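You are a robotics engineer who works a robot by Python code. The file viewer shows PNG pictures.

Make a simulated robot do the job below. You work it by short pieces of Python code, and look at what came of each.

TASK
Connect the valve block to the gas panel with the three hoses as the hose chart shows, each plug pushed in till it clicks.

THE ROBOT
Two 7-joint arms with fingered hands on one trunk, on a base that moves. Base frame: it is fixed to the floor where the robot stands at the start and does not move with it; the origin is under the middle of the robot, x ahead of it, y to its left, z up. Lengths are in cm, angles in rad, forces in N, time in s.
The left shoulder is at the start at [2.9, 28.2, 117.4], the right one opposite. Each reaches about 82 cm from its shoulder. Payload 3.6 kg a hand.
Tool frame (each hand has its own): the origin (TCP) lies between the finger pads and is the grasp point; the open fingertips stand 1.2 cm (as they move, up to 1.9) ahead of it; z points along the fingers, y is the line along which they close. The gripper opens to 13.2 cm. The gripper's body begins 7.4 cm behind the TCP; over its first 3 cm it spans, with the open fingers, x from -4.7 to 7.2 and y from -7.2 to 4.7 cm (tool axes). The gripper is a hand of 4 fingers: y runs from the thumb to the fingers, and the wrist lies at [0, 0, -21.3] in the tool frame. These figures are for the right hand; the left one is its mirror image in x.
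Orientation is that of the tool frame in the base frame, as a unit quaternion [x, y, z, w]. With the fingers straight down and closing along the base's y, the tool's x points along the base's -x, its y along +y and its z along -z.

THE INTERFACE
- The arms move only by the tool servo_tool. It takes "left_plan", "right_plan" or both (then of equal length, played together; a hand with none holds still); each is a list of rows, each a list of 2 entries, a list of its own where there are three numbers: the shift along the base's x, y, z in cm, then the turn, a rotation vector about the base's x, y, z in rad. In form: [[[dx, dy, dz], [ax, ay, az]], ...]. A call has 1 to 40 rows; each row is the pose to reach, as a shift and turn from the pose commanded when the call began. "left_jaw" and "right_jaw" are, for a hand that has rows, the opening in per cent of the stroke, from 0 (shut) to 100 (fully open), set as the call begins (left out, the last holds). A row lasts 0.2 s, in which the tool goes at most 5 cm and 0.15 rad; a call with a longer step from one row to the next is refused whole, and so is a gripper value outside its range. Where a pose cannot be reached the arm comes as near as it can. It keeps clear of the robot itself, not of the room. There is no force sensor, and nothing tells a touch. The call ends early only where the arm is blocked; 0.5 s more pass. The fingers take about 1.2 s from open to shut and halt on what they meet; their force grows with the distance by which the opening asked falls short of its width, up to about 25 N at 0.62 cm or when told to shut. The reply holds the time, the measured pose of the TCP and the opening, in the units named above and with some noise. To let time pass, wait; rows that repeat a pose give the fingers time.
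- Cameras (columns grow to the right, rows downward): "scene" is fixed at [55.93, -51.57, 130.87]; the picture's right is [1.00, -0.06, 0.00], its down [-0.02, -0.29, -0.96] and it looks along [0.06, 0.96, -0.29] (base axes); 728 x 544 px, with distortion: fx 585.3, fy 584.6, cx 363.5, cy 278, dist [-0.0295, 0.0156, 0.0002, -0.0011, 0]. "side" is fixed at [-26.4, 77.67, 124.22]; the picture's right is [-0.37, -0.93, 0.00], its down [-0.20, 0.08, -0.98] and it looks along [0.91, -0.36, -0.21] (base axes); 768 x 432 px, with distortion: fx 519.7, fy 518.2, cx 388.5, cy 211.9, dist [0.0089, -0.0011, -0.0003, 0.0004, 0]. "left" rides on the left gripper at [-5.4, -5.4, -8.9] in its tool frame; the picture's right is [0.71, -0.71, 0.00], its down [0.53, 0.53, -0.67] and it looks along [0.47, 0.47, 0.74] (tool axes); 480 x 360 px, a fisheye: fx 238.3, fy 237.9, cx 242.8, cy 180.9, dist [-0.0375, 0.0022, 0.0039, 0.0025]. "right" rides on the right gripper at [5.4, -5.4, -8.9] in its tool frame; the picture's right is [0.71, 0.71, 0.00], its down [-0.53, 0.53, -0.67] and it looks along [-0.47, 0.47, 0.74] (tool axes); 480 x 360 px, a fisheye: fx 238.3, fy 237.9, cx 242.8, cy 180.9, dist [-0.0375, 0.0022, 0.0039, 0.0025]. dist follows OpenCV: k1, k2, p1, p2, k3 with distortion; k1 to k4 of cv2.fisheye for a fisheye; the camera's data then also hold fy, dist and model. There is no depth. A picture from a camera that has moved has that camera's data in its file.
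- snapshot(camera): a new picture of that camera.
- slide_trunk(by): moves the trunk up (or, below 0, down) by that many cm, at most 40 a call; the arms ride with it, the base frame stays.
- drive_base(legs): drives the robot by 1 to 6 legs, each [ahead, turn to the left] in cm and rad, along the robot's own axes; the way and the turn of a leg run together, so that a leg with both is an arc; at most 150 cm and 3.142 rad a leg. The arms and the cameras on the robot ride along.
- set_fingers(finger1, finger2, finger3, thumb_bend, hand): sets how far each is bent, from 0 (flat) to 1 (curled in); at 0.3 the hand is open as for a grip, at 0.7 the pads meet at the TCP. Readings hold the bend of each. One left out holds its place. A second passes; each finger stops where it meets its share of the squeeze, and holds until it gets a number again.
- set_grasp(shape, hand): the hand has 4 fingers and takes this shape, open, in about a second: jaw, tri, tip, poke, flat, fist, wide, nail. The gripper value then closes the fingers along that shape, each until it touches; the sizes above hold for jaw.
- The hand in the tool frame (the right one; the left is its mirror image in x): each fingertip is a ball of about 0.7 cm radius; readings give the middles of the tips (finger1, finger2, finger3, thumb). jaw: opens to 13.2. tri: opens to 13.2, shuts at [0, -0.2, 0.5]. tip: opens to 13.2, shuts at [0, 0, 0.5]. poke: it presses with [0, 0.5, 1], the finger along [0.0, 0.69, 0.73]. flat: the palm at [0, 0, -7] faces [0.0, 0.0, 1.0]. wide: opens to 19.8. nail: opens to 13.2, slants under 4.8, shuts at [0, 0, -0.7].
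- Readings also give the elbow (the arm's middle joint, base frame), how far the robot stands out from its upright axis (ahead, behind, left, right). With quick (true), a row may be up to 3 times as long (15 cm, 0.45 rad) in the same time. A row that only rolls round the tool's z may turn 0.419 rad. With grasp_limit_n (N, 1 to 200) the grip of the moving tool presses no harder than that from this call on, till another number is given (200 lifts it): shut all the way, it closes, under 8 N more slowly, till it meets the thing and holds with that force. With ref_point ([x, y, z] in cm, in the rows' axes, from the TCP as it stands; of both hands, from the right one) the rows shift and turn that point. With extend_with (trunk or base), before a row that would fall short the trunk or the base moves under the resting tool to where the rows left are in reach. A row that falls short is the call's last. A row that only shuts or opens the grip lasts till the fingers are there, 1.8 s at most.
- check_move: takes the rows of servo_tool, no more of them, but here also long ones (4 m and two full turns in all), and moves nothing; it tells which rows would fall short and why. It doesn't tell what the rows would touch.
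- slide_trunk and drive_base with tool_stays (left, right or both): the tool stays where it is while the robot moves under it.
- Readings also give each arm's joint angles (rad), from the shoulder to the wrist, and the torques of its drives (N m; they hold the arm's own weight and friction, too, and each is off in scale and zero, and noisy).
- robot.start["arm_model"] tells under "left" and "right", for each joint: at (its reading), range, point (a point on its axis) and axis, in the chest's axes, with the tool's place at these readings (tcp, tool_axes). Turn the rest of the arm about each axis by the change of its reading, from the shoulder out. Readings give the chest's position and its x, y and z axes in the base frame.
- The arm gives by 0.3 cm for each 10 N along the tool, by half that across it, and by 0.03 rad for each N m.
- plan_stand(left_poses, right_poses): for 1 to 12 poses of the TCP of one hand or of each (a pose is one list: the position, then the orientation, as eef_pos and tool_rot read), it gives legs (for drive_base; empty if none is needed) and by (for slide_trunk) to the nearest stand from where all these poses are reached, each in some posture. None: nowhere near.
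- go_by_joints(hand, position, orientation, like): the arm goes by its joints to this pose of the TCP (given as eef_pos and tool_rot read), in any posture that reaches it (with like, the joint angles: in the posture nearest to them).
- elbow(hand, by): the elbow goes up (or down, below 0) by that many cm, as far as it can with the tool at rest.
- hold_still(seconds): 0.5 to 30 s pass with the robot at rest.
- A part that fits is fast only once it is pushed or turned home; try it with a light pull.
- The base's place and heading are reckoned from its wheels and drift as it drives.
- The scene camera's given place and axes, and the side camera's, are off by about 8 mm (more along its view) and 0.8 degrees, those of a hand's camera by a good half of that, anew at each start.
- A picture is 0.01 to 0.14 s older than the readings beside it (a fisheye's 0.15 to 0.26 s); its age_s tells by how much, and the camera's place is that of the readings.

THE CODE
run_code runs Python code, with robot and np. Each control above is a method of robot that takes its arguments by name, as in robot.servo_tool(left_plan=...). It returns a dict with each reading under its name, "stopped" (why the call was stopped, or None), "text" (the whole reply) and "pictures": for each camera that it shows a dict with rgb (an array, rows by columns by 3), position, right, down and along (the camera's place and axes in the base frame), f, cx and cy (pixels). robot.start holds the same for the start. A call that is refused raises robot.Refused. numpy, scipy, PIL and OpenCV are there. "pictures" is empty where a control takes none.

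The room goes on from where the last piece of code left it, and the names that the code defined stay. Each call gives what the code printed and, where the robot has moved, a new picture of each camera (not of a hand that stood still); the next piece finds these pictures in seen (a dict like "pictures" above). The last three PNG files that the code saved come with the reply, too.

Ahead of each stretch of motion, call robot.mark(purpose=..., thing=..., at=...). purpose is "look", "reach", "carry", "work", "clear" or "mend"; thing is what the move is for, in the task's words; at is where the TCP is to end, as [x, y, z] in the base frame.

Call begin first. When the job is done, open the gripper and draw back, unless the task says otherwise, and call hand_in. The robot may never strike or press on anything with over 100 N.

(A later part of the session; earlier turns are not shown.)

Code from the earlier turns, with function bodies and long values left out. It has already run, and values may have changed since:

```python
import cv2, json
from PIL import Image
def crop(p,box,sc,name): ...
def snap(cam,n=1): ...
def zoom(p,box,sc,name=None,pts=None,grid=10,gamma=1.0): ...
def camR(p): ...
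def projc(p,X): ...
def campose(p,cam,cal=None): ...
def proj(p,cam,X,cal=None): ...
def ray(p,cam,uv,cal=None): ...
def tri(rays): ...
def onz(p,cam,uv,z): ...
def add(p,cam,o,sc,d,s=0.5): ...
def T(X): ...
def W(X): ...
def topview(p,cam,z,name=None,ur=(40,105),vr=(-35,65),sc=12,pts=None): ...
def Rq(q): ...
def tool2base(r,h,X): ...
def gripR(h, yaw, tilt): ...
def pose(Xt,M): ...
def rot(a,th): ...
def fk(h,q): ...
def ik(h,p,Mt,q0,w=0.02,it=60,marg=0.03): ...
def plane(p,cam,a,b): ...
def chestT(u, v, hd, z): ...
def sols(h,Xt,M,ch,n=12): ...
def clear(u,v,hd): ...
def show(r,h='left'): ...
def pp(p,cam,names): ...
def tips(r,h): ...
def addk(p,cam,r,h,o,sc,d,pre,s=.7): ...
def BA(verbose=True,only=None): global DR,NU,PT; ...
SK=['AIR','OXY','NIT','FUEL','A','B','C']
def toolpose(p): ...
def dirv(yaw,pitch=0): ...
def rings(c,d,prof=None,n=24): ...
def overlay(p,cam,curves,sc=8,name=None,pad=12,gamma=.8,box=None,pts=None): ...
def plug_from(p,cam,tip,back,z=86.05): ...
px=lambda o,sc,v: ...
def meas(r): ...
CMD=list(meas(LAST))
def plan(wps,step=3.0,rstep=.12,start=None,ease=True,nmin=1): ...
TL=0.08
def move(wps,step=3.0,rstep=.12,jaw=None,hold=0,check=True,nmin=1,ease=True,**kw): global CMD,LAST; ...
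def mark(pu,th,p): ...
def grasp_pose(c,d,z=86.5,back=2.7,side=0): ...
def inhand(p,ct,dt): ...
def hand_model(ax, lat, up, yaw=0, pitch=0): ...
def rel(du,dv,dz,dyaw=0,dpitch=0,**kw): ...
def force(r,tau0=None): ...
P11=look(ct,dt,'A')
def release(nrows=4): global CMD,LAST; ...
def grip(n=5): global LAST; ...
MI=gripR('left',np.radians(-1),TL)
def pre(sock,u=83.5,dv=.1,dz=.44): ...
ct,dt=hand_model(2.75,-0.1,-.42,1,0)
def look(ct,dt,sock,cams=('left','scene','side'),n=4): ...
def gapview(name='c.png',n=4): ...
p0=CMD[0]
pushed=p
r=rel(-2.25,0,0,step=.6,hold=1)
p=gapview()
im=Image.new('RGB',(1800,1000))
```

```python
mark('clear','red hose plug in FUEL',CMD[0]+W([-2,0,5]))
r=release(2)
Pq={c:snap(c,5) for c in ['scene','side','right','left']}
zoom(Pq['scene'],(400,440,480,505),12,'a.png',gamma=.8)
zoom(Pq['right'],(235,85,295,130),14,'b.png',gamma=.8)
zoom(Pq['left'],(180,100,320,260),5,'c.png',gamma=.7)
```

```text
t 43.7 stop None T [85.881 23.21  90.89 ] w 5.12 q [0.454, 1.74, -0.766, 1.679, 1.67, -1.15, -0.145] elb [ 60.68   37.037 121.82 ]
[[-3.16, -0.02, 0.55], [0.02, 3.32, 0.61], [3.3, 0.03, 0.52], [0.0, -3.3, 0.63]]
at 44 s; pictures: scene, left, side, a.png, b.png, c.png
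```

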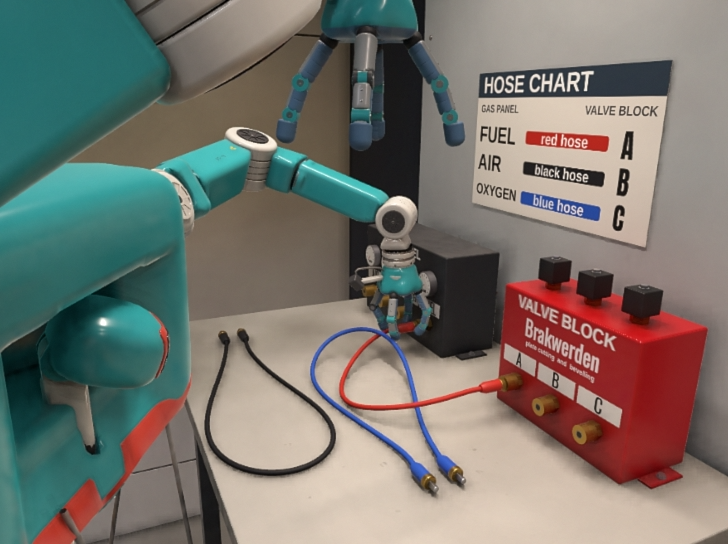

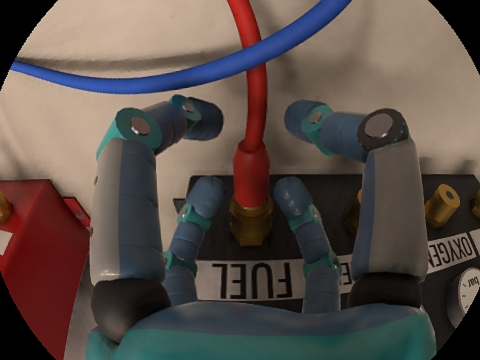

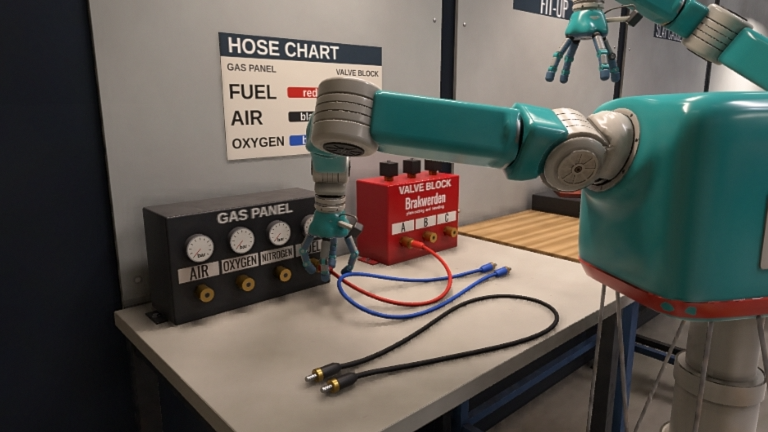

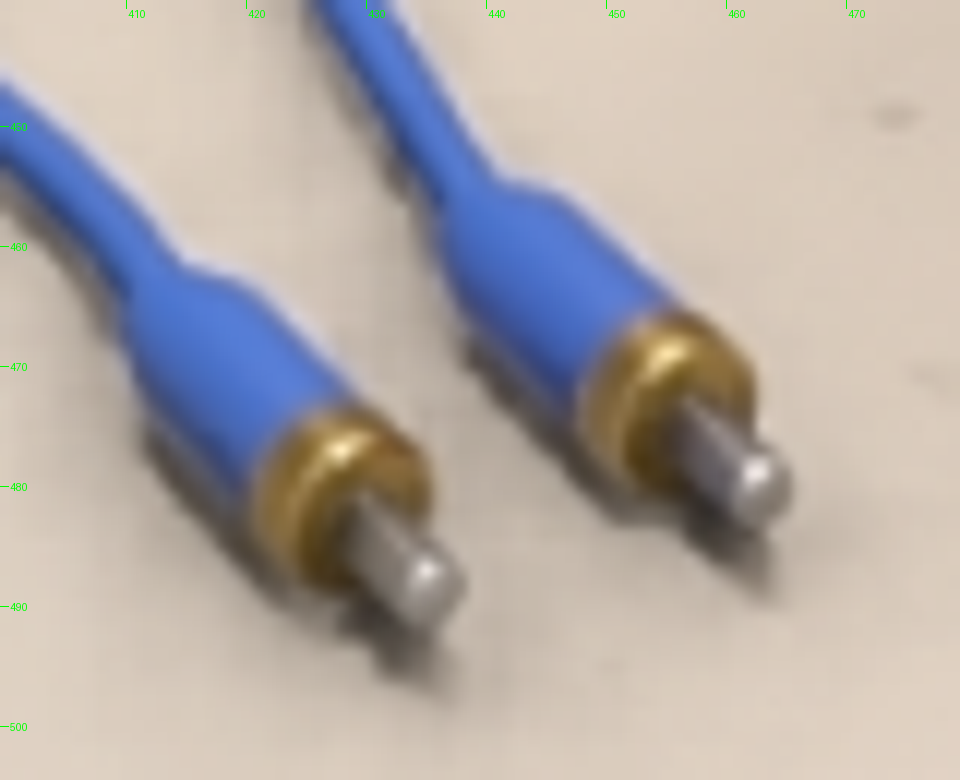

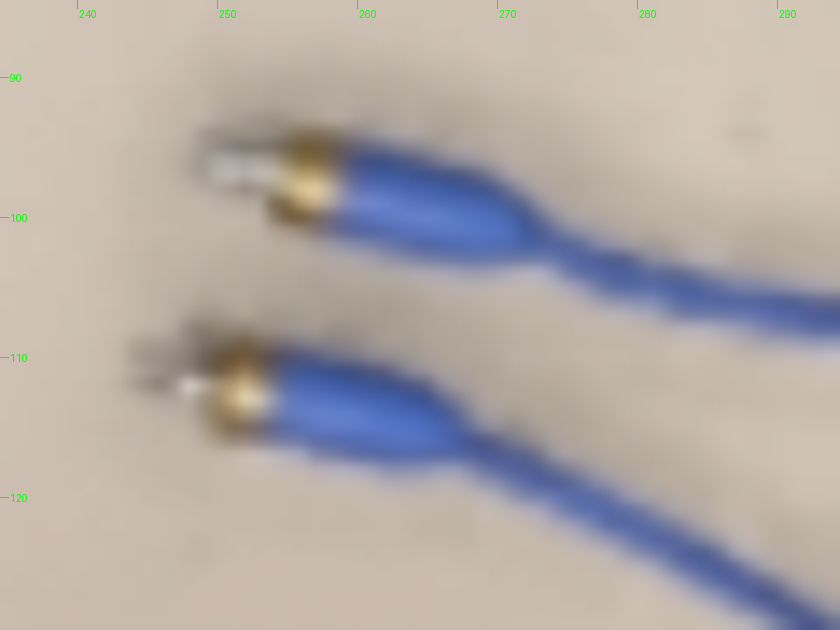

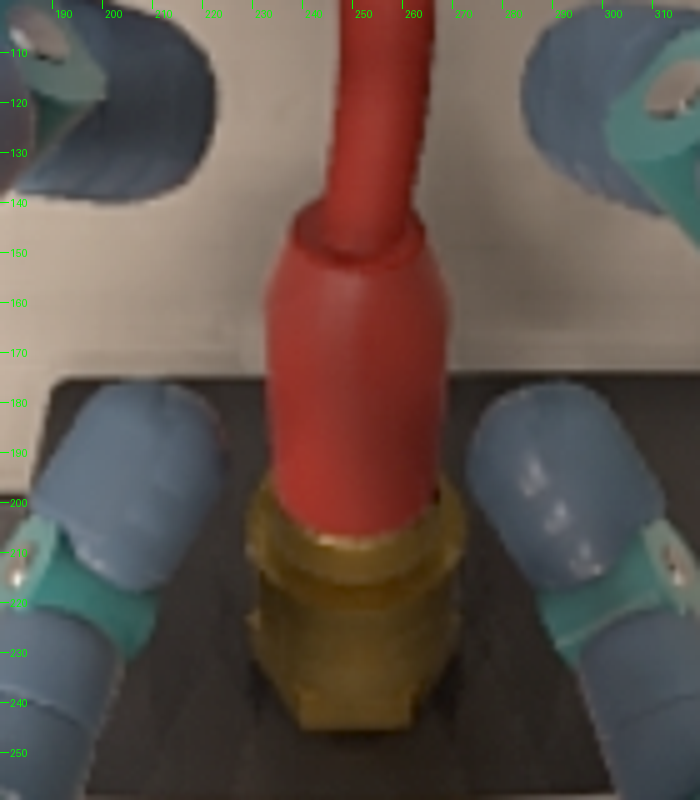

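```python
c_bi,d_bi=plug_from(Pq['scene'],'scene',px((400,440),12,(757,483)),px((400,440),12,(482,208)),86.03)
c_bo,d_bo=plug_from(Pq['scene'],'scene',px((400,440),12,(428,583)),px((400,440),12,(168,293)),86.03)
plug_from(Pq['right'],'right',px((235,85),14,(160,367)),px((235,85),14,(462,445)),86.03)
plug_from(Pq['right'],'right',px((235,85),14,(218,163)),px((235,85),14,(538,238)),86.03)
d_bi=dirv(np.radians(-91))
g,Mg=grasp_pose(c_bi,d_bi,z=86.55,back=2.72,side=.05)
mark('reach','blue hose plug',g)
p0=CMD[0]
r=move([(p0+W([-1.2,0,3.6]),CMD[1]),(W([81.5,16,97.5]),gripR('left',np.radians(-15),TL)),(W([75,-6,95.5]),gripR('left',np.radians(-80),TL)),(g+[0,0,3.2],Mg)],step=3.5,rstep=.13,hold=1,jaw=36.5)
Pq={c:snap(c,4) for c in ['left']}
overlay(Pq['left'],'left',rings(c_bi,d_bi),6,'a.png',box=[160,60,340,230])
print(T(toolpose(Pq['left'])[0]),r['left_fingertips'])
```

```text
len 5.509018660950309 yaw -90.17381571386274 collar [ 73.796 -15.05   86.03 ]
len 5.5505513919016645 yaw -90.50563428515235 collar [ 69.761 -15.083  86.03 ]
len 5.442951124006266 yaw -90.71478948373276 collar [ 73.82  -15.326  86.03 ]
len 5.54505217454154 yaw -88.542929900727 collar [ 69.822 -15.4    86.03 ]
t 47.7 stop None T [ 73.867 -12.478  89.75 ] w 4.81 q [0.967, 0.932, -0.946, 1.883, 1.297, -1.571, -0.789] elb [ 71.526  18.102 109.54 ]
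18 rows; err [-0.027 -0.186  0.   ] [ 3.413 -1.624 -0.662]
box [160, 60, 340, 230] sc 6
[ 73.866 -12.551  89.693] [[-3.09, 0.03, 0.49], [-0.08, 3.0, 0.5], [3.06, 0.01, 0.49], [0.01, -3.04, 0.49]]
at 48 s; pictures: scene, left, side, a.png
```

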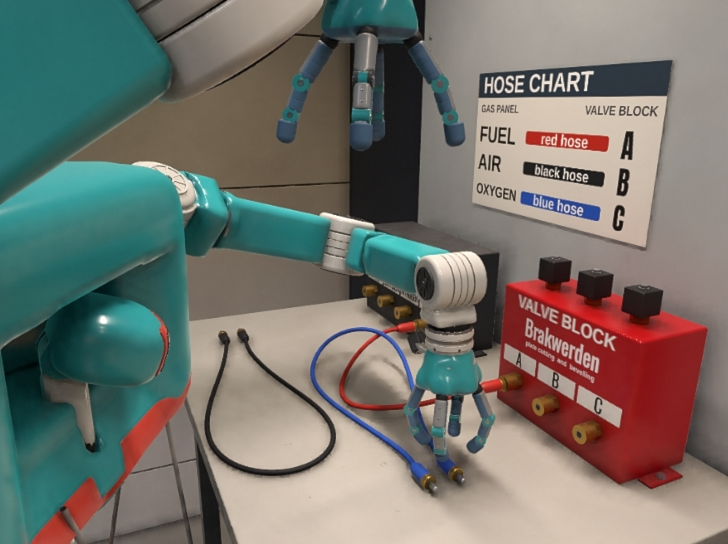

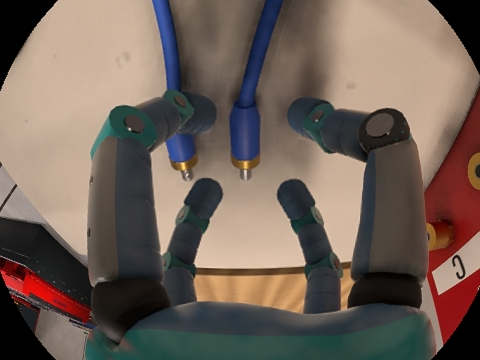

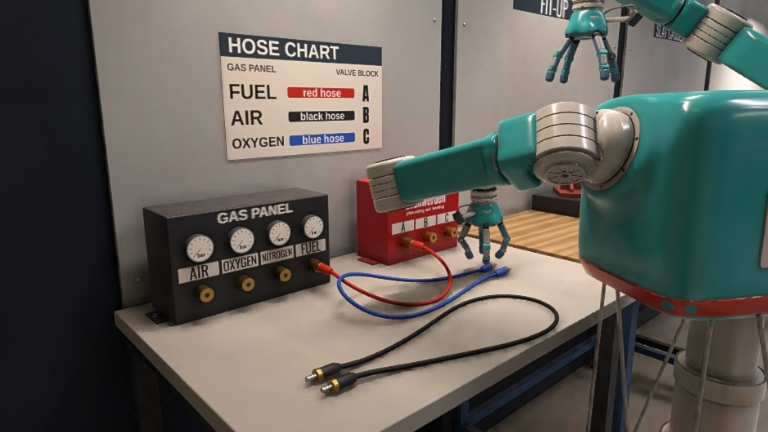

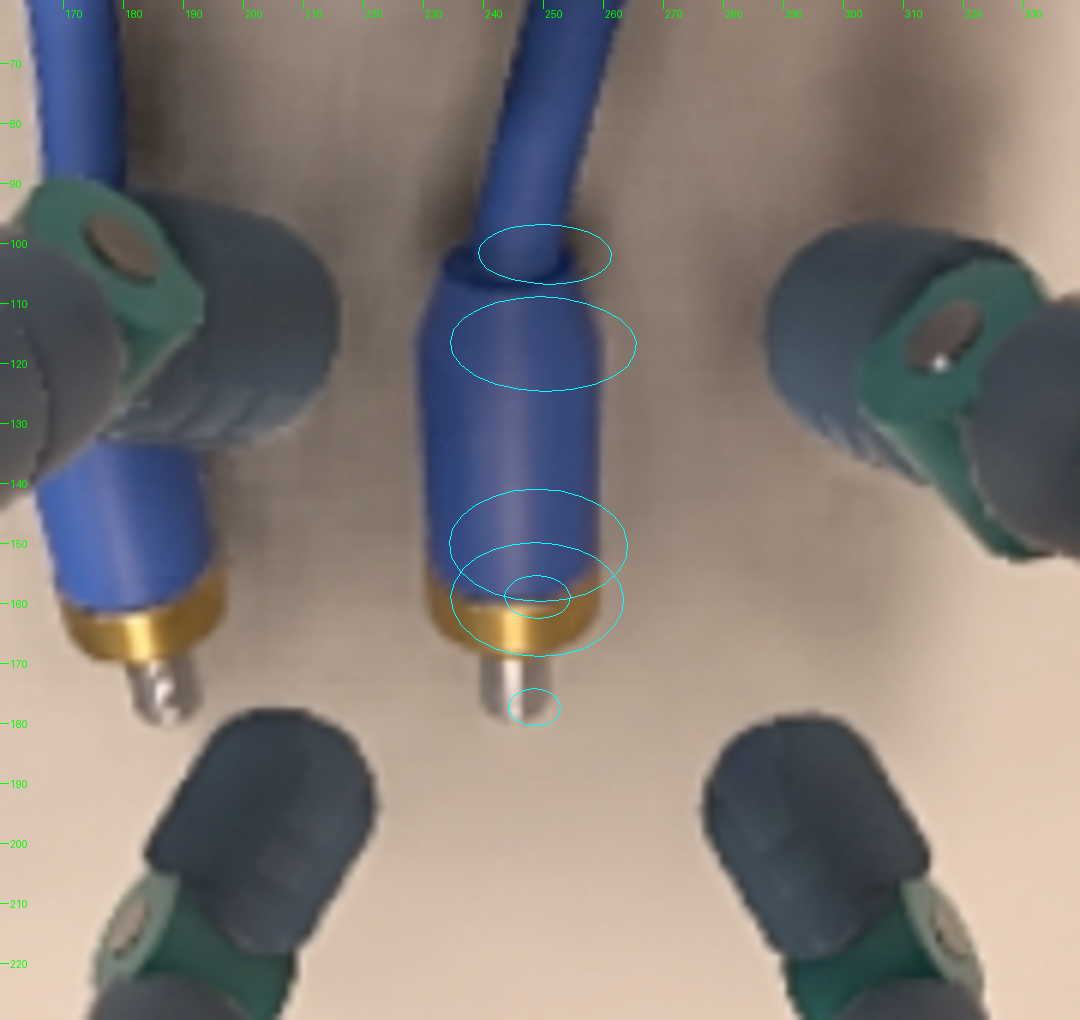

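```python
g,Mg=grasp_pose(c_bi+W([-.17,0.02,0]),dirv(np.radians(-90)),z=86.52,back=2.72,side=.05)
r=move([(g,Mg)],step=1.5)
zoom(snap('left',2),(160,80,340,240),4,'b.png',gamma=.7)
r=grip(3)
zoom(snap('left',3),(180,90,320,240),6,'a.png',gamma=.7)
```

```text
t 49.0 stop None T [ 73.671 -12.459  86.51 ] w 4.81 q [0.92, 0.908, -0.979, 1.857, 1.237, -1.522, -0.784] elb [ 70.882  18.234 108.04 ]
5 rows; err [-0.005 -0.188 -0.01 ] [ 3.429 -0.857  0.31 ]
t 50.1 stop None T [ 73.681 -12.462  86.5  ] w 2.07 q [0.92, 0.908, -0.979, 1.857, 1.237, -1.522, -0.785] elb [ 70.882  18.234 108.04 ]
[[-1.88, -0.02, 0.48], [0.03, 1.96, 0.64], [1.96, 0.02, 0.57], [-0.03, -1.68, 0.57]] [0.63, 0.61, 0.62, 0.65]
at 50 s; pictures: scene, left, side, b.png, a.png
```

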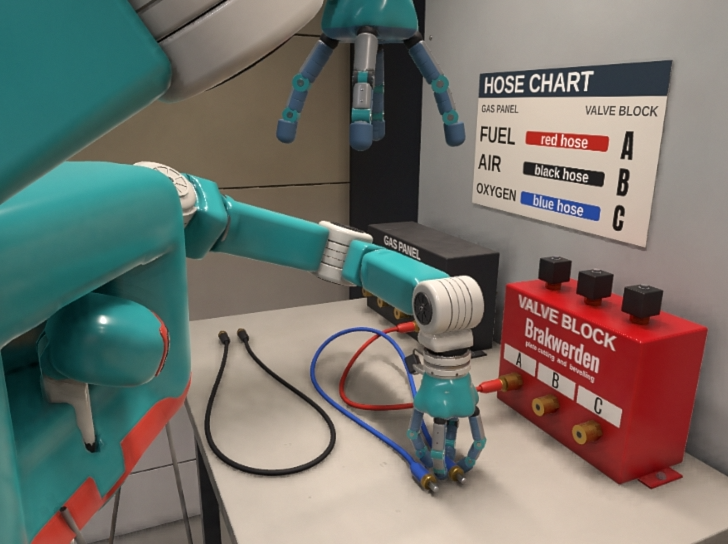

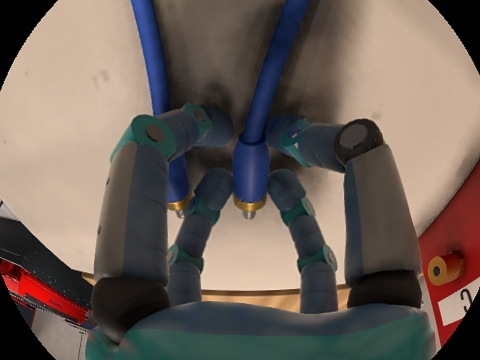

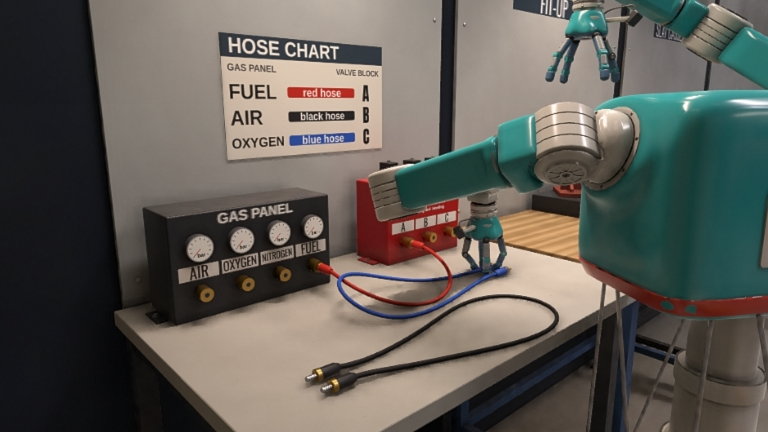

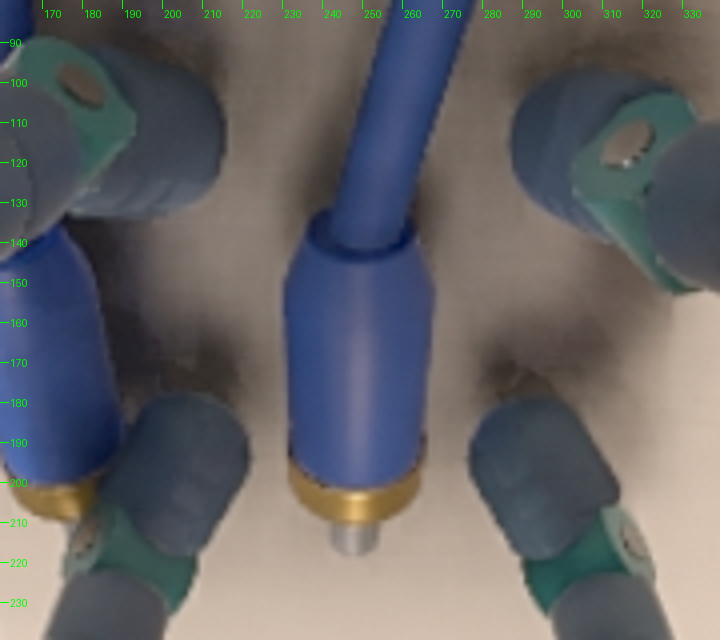

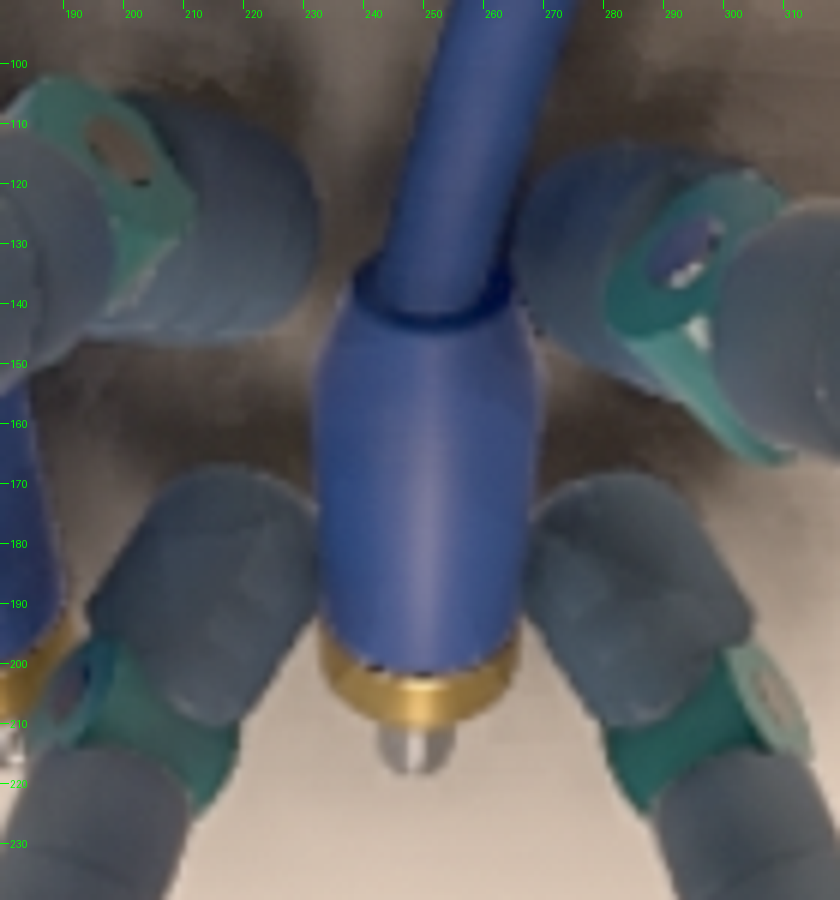

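```python
mark('carry','blue hose plug to C',pre('C'))
r=move([(g+W([0,0,.25]),Mg),(g+W([0,-.8,3]),gripR('left',np.radians(-82),TL)),(W([77.5,-18.2,91.5]),gripR('left',np.radians(-35),TL)),(pre('C',81.6)+[0,0,.1],MI),(pre('C'),MI)],step=2.0,rstep=.13,hold=2)
Pq=look(ct,dt,'C'); print(r['left_fingertips'],force(r))
```

```text
t 53.9 stop None T [ 83.7   -19.772  90.99 ] w 1.95 q [1.138, 0.623, -0.878, 1.297, 1.126, -1.689, 0.49] elb [ 71.621   7.206 109.93 ]
18 rows; err [ 0.142 -0.209 -0.043] [ 1.844  0.381 -1.345]
tcp [ 83.61 -19.56  90.98] [ 83.7   -19.772  90.99 ] tip [ 88.103 -19.814  90.567] dir [ 1. -0.  0.] socket [ 89.228 -19.663  90.593]
box [210, 112, 288, 265] sc 7
box [523, 414, 596, 462] sc 14
box [440, 217, 487, 249] sc 14
[[-1.44, -0.11, 0.4], [-0.05, 1.74, 0.51], [1.67, 0.05, 0.37], [0.02, -1.35, 0.49]] [0.217 0.452]
at 54 s; pictures: scene, left, side, a.png, b.png, c.png
```

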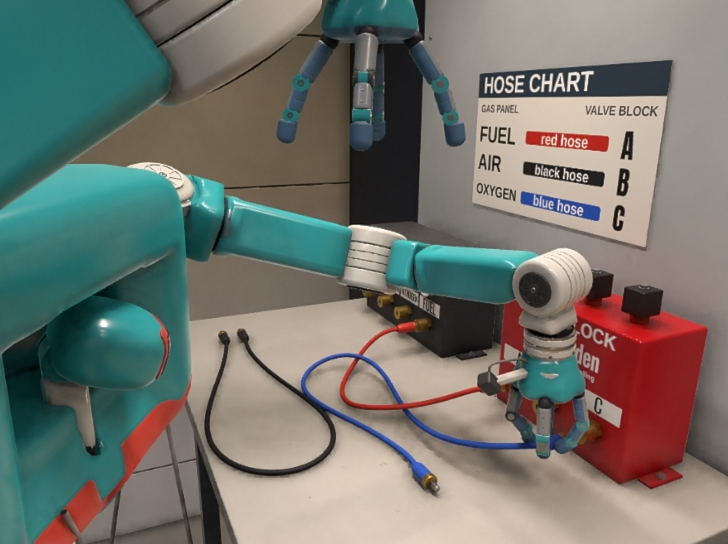

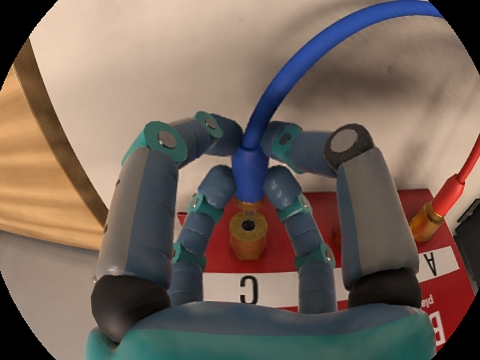

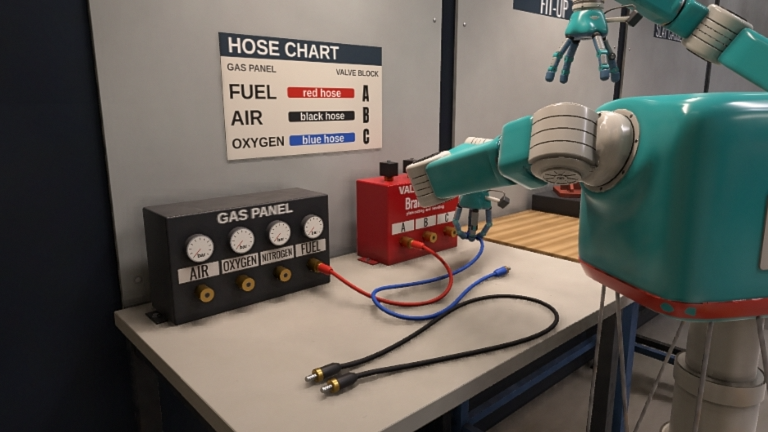

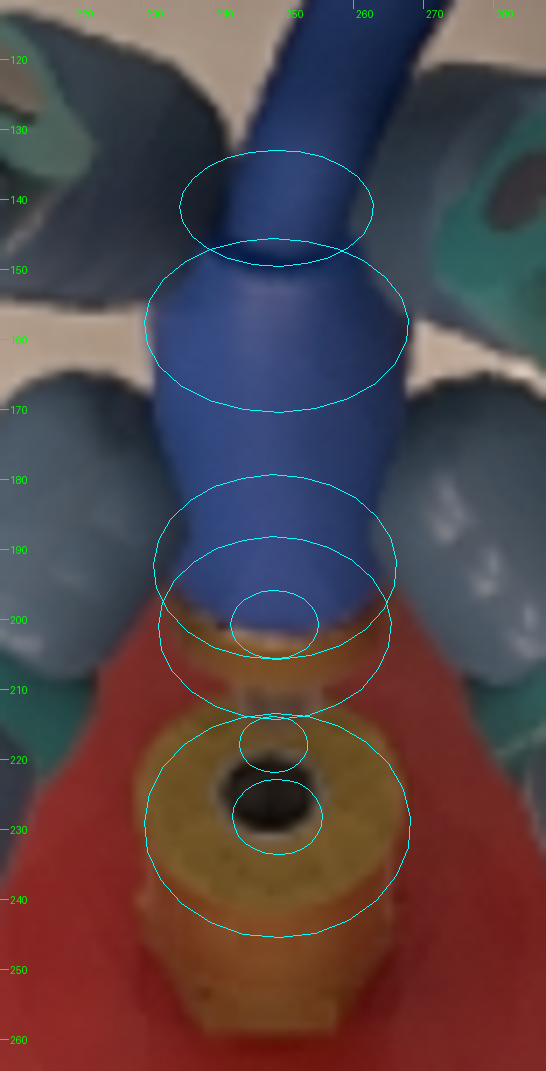

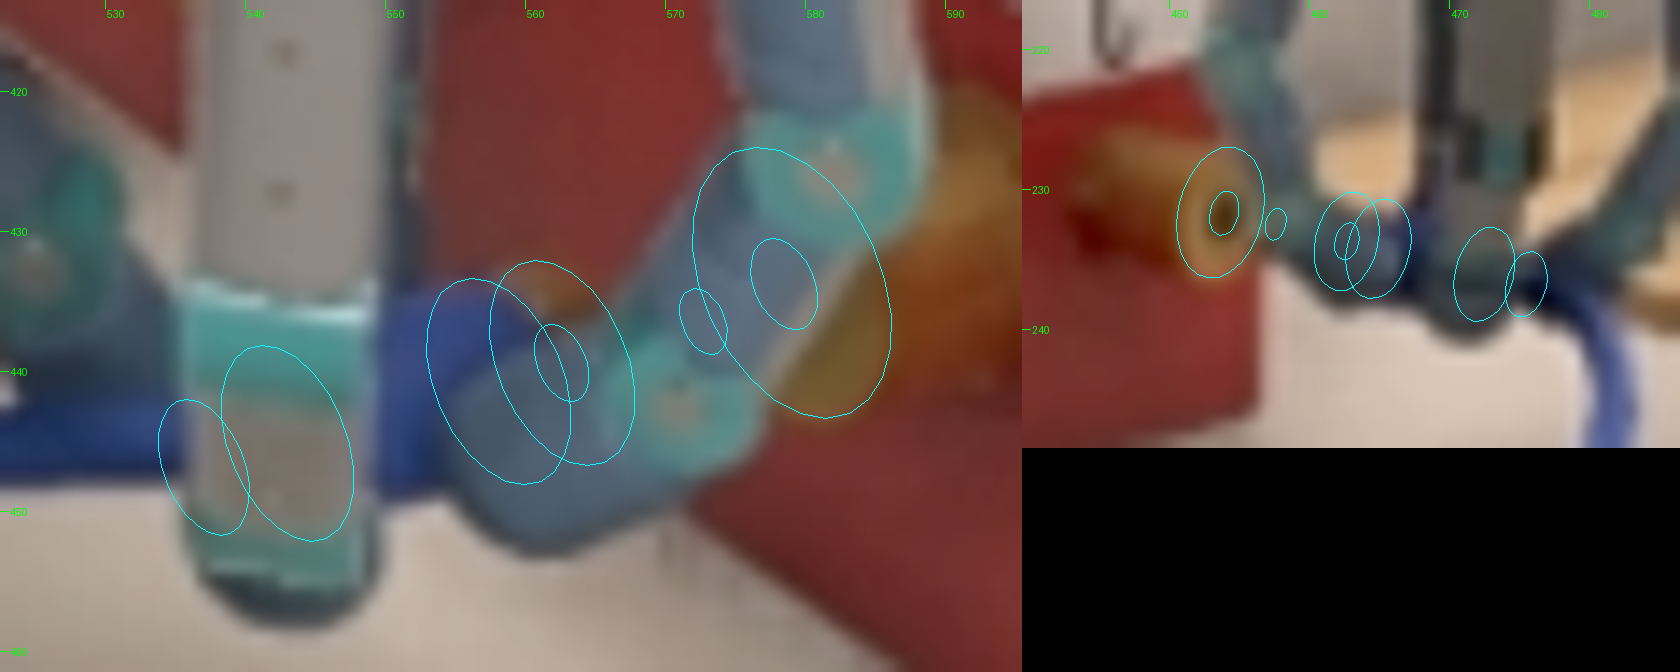

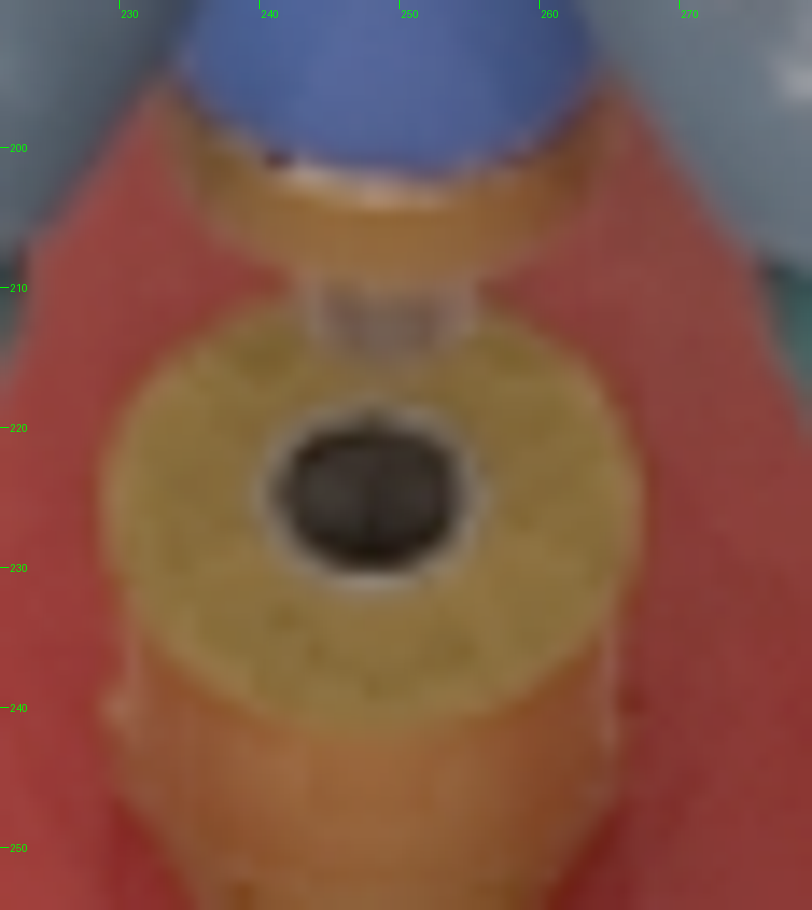

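```python
r=rel(.25,-.06,0,dpitch=5.3,step=.5,rstep=.04,hold=1)
ct2,dt2=hand_model(2.73,-0.08,-.75,1,-5.5)
Pq=look(ct2,dt2,'C'); print(r['left_fingertips'],force(r))
```

```text
t 55.5 stop None T [ 83.954 -19.748  90.8  ] w 1.95 q [1.126, 0.639, -0.902, 1.372, 1.052, -1.665, 0.543] elb [ 71.668   7.679 109.09 ]
6 rows; err [ 0.146 -0.126 -0.233] [ 0.046  4.328 -1.556]
tcp [ 83.82  -19.821  90.824] [ 83.954 -19.748  90.8  ] tip [ 88.371 -19.92   90.297] dir [ 1.    -0.002 -0.007] socket [ 89.228 -19.663  90.593]
box [210, 112, 292, 259] sc 7
box [525, 414, 596, 463] sc 14
box [440, 217, 486, 250] sc 14
[[-1.44, -0.11, 0.4], [-0.05, 1.74, 0.51], [1.67, 0.05, 0.37], [0.02, -1.35, 0.49]] [0.549 0.171]
at 56 s; pictures: scene, left, side, a.png, b.png, c.png
```

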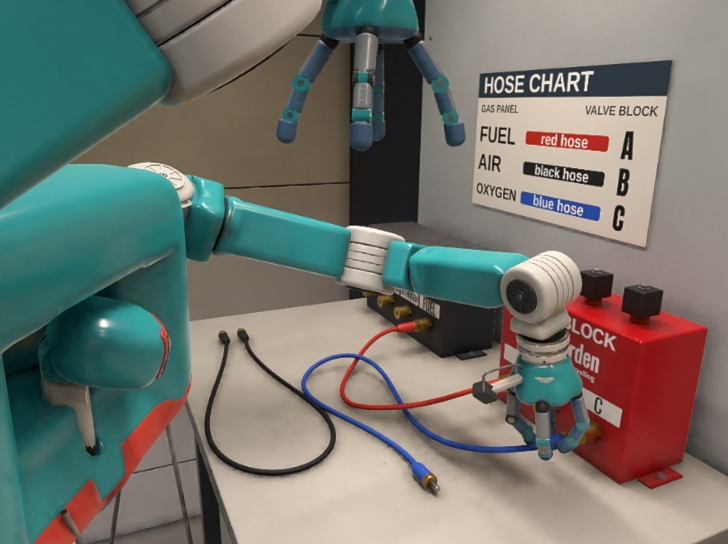

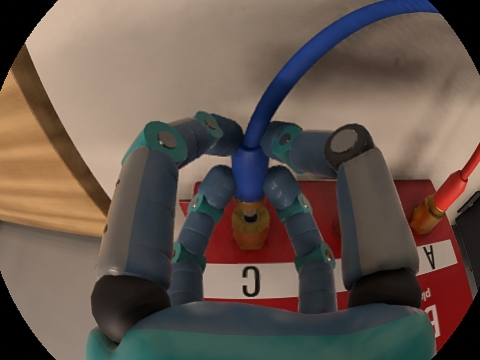

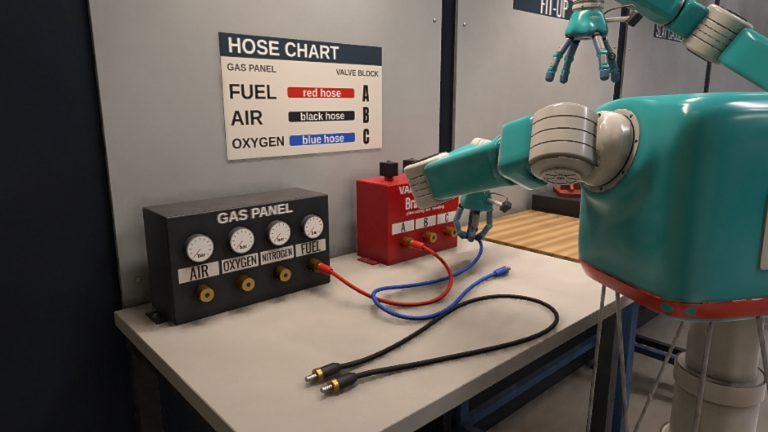

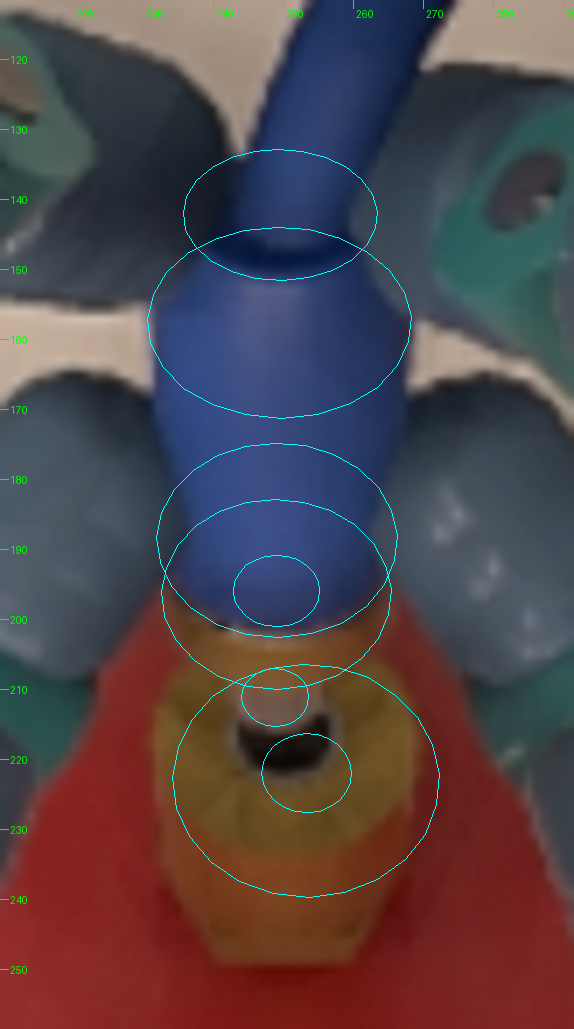

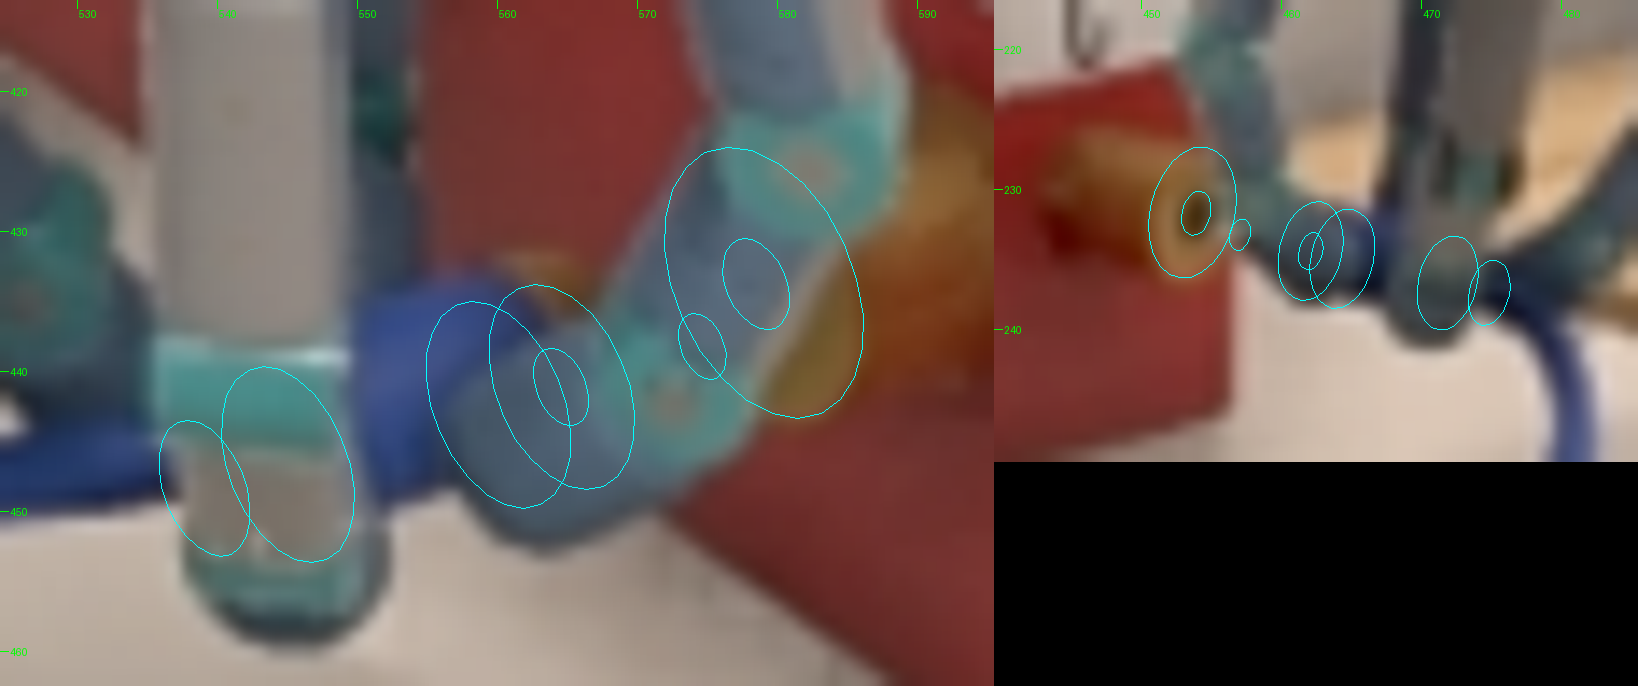

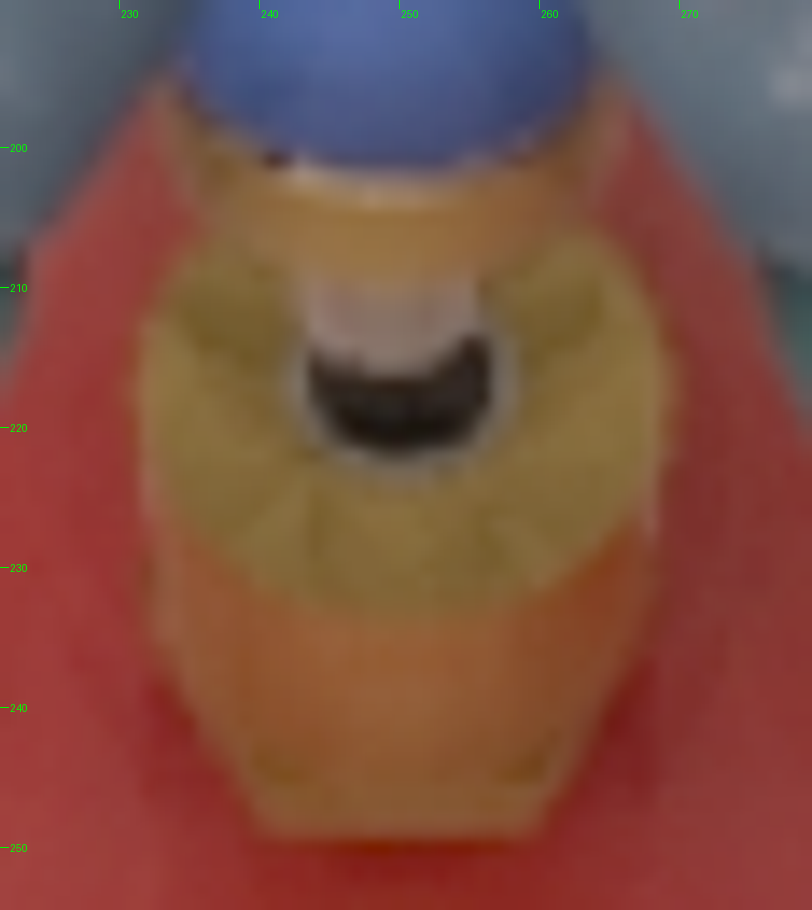

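```python
mark('work','push blue hose plug into C',pre('C',86.3))
p0,Mc=CMD
r=move([(p0+W([.6,.04,0]),Mc),(p0+W([3.8,.04,0]),Mc)],step=.5,hold=1)
def seat(ps,name='c.png'):
    im=Image.new('RGB',(600*len(ps),960))
    for i,q in enumerate(ps):
        g_=cv2.cvtColor(q['rgb'],cv2.COLOR_RGB2GRAY).astype(float); g_=np.clip(g_/np.percentile(g_[200:250,230:270],99)*255,0,255).astype(np.uint8)
        im.paste(zoom(np.dstack([g_]*3),(224,180,274,260),12,None),(600*i,0))
    im.save(name)
print(r['left_fingertips'],force(r)); p=gapview('a.png'); seat([P11['left'],p])
```

```text
t 57.8 stop None T [ 86.221 -19.786  90.97 ] w 1.95 q [1.162, 0.611, -0.901, 1.21, 1.068, -1.632, 0.426] elb [ 71.639   6.475 110.13 ]
11 rows; err [-1.386 -0.203 -0.063] [ 3.356 19.4   -5.114]
[[-1.44, -0.11, 0.4], [-0.01, 1.65, 0.39], [1.67, -0.01, 0.41], [0.02, -1.35, 0.49]] [31.071 -6.23 ]
[(204, 47), (205, 46), (206, 45), (207, 44), (208, 45), (209, 45), (210, 18), (211, 13), (212, 13), (213, 13), (214, 14), (215, 36), (216, 52), (217, 52), (218, 51), (219, 50), (220, 50), (221, 51), (222, 51), (223, 51), (224, 52), (225, 53), (226, 55), (227, 58), (228, 57), (229, 56)]
at 58 s; pictures: scene, right, left, side, a.png, c.png
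```

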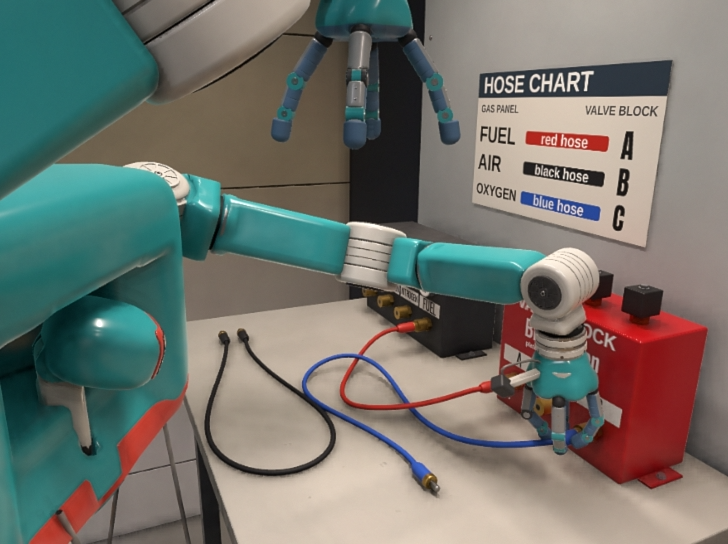

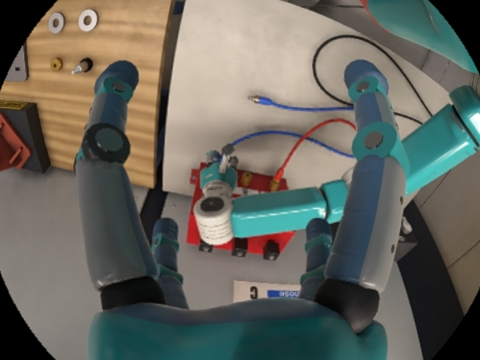

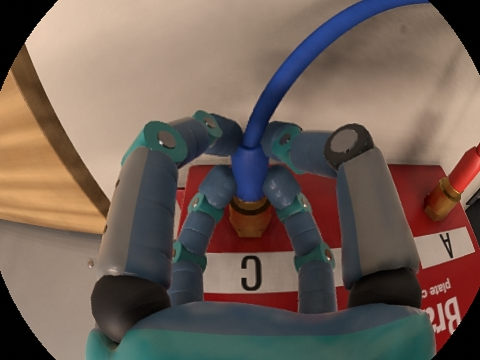

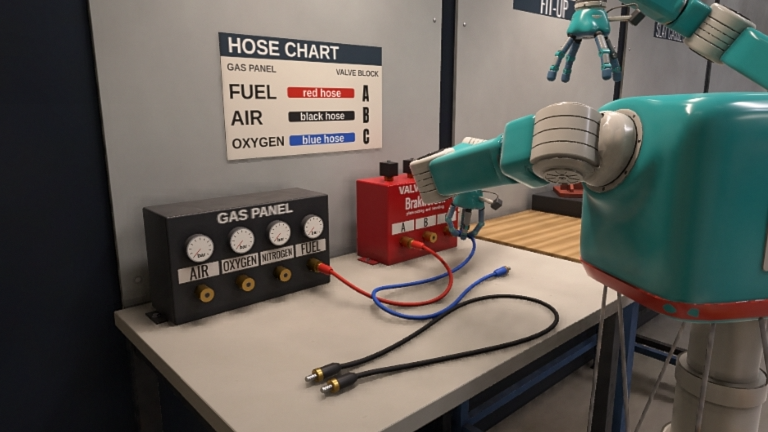

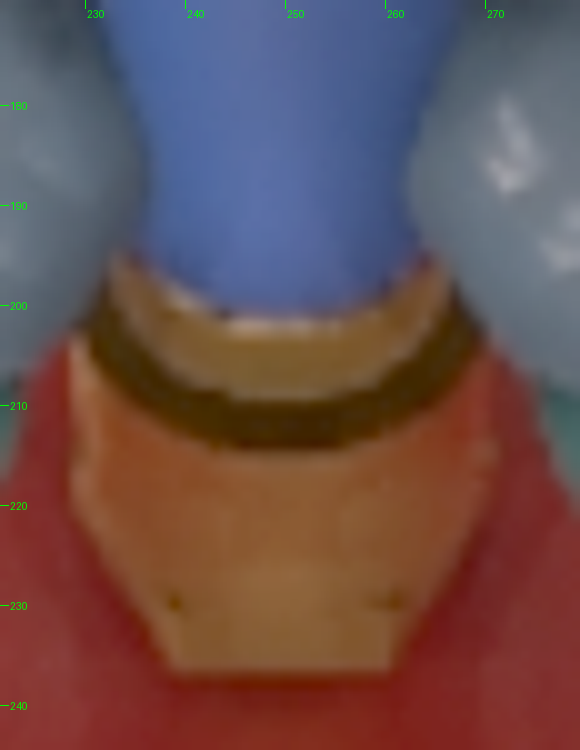

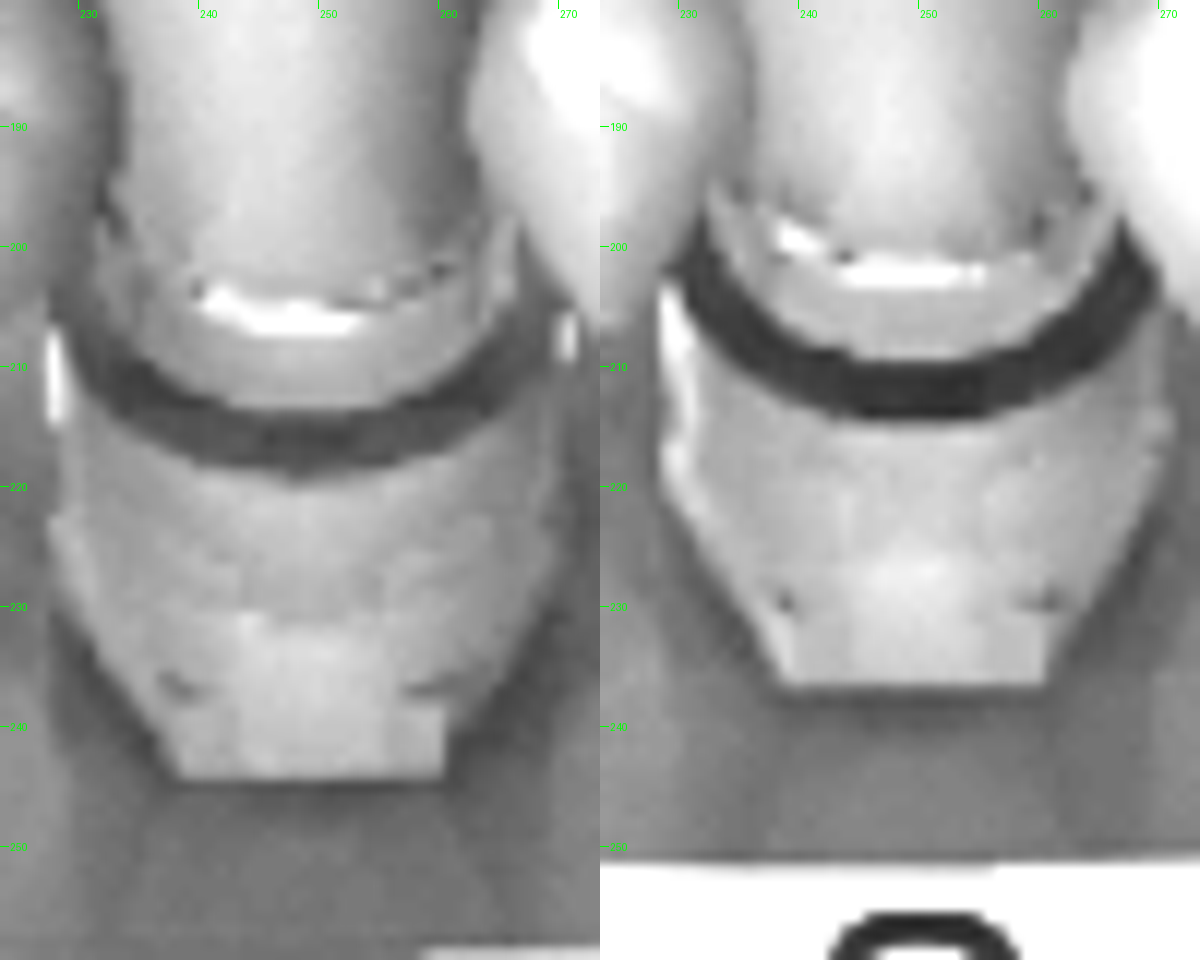

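```python
pushed=p
mark('work','light pull on blue hose plug in C',CMD[0]+W([-2,0,0]))
r=rel(-2.0,0,0,step=.6,hold=1)
print(r['left_fingertips'],force(r)); p=gapview('a.png'); seat([pushed,p])
Pq={c:snap(c,5) for c in ['scene','side','right']}
topview(Pq['scene'],'scene',85.7,'b.png',ur=(42,98),vr=(-25,55),sc=14,pts=[T(PT[n]) for n in SK])
```

```text
t 59.3 stop None T [ 86.231 -19.586  91.04 ] w 1.92 q [1.145, 0.63, -0.895, 1.285, 1.045, -1.641, 0.475] elb [ 71.665   7.211 110.05 ]
7 rows; err [ 0.623 -0.004  0.007] [-4.403 -4.757  0.834]
[[-1.34, 0.03, 0.39], [0.05, 1.78, 0.61], [1.67, -0.01, 0.41], [-0.07, -1.31, 0.36]] [-8.106  2.51 ]
[(204, 64), (205, 46), (206, 45), (207, 44), (208, 44), (209, 46), (210, 26), (211, 16), (212, 12), (213, 12), (214, 13), (215, 36), (216, 53), (217, 56), (218, 54), (219, 53), (220, 53), (221, 53), (222, 53), (223, 52), (224, 55), (225, 56), (226, 54), (227, 57), (228, 56), (229, 54)]
at 59 s; pictures: scene, right, side, a.png, c.png, b.png
```

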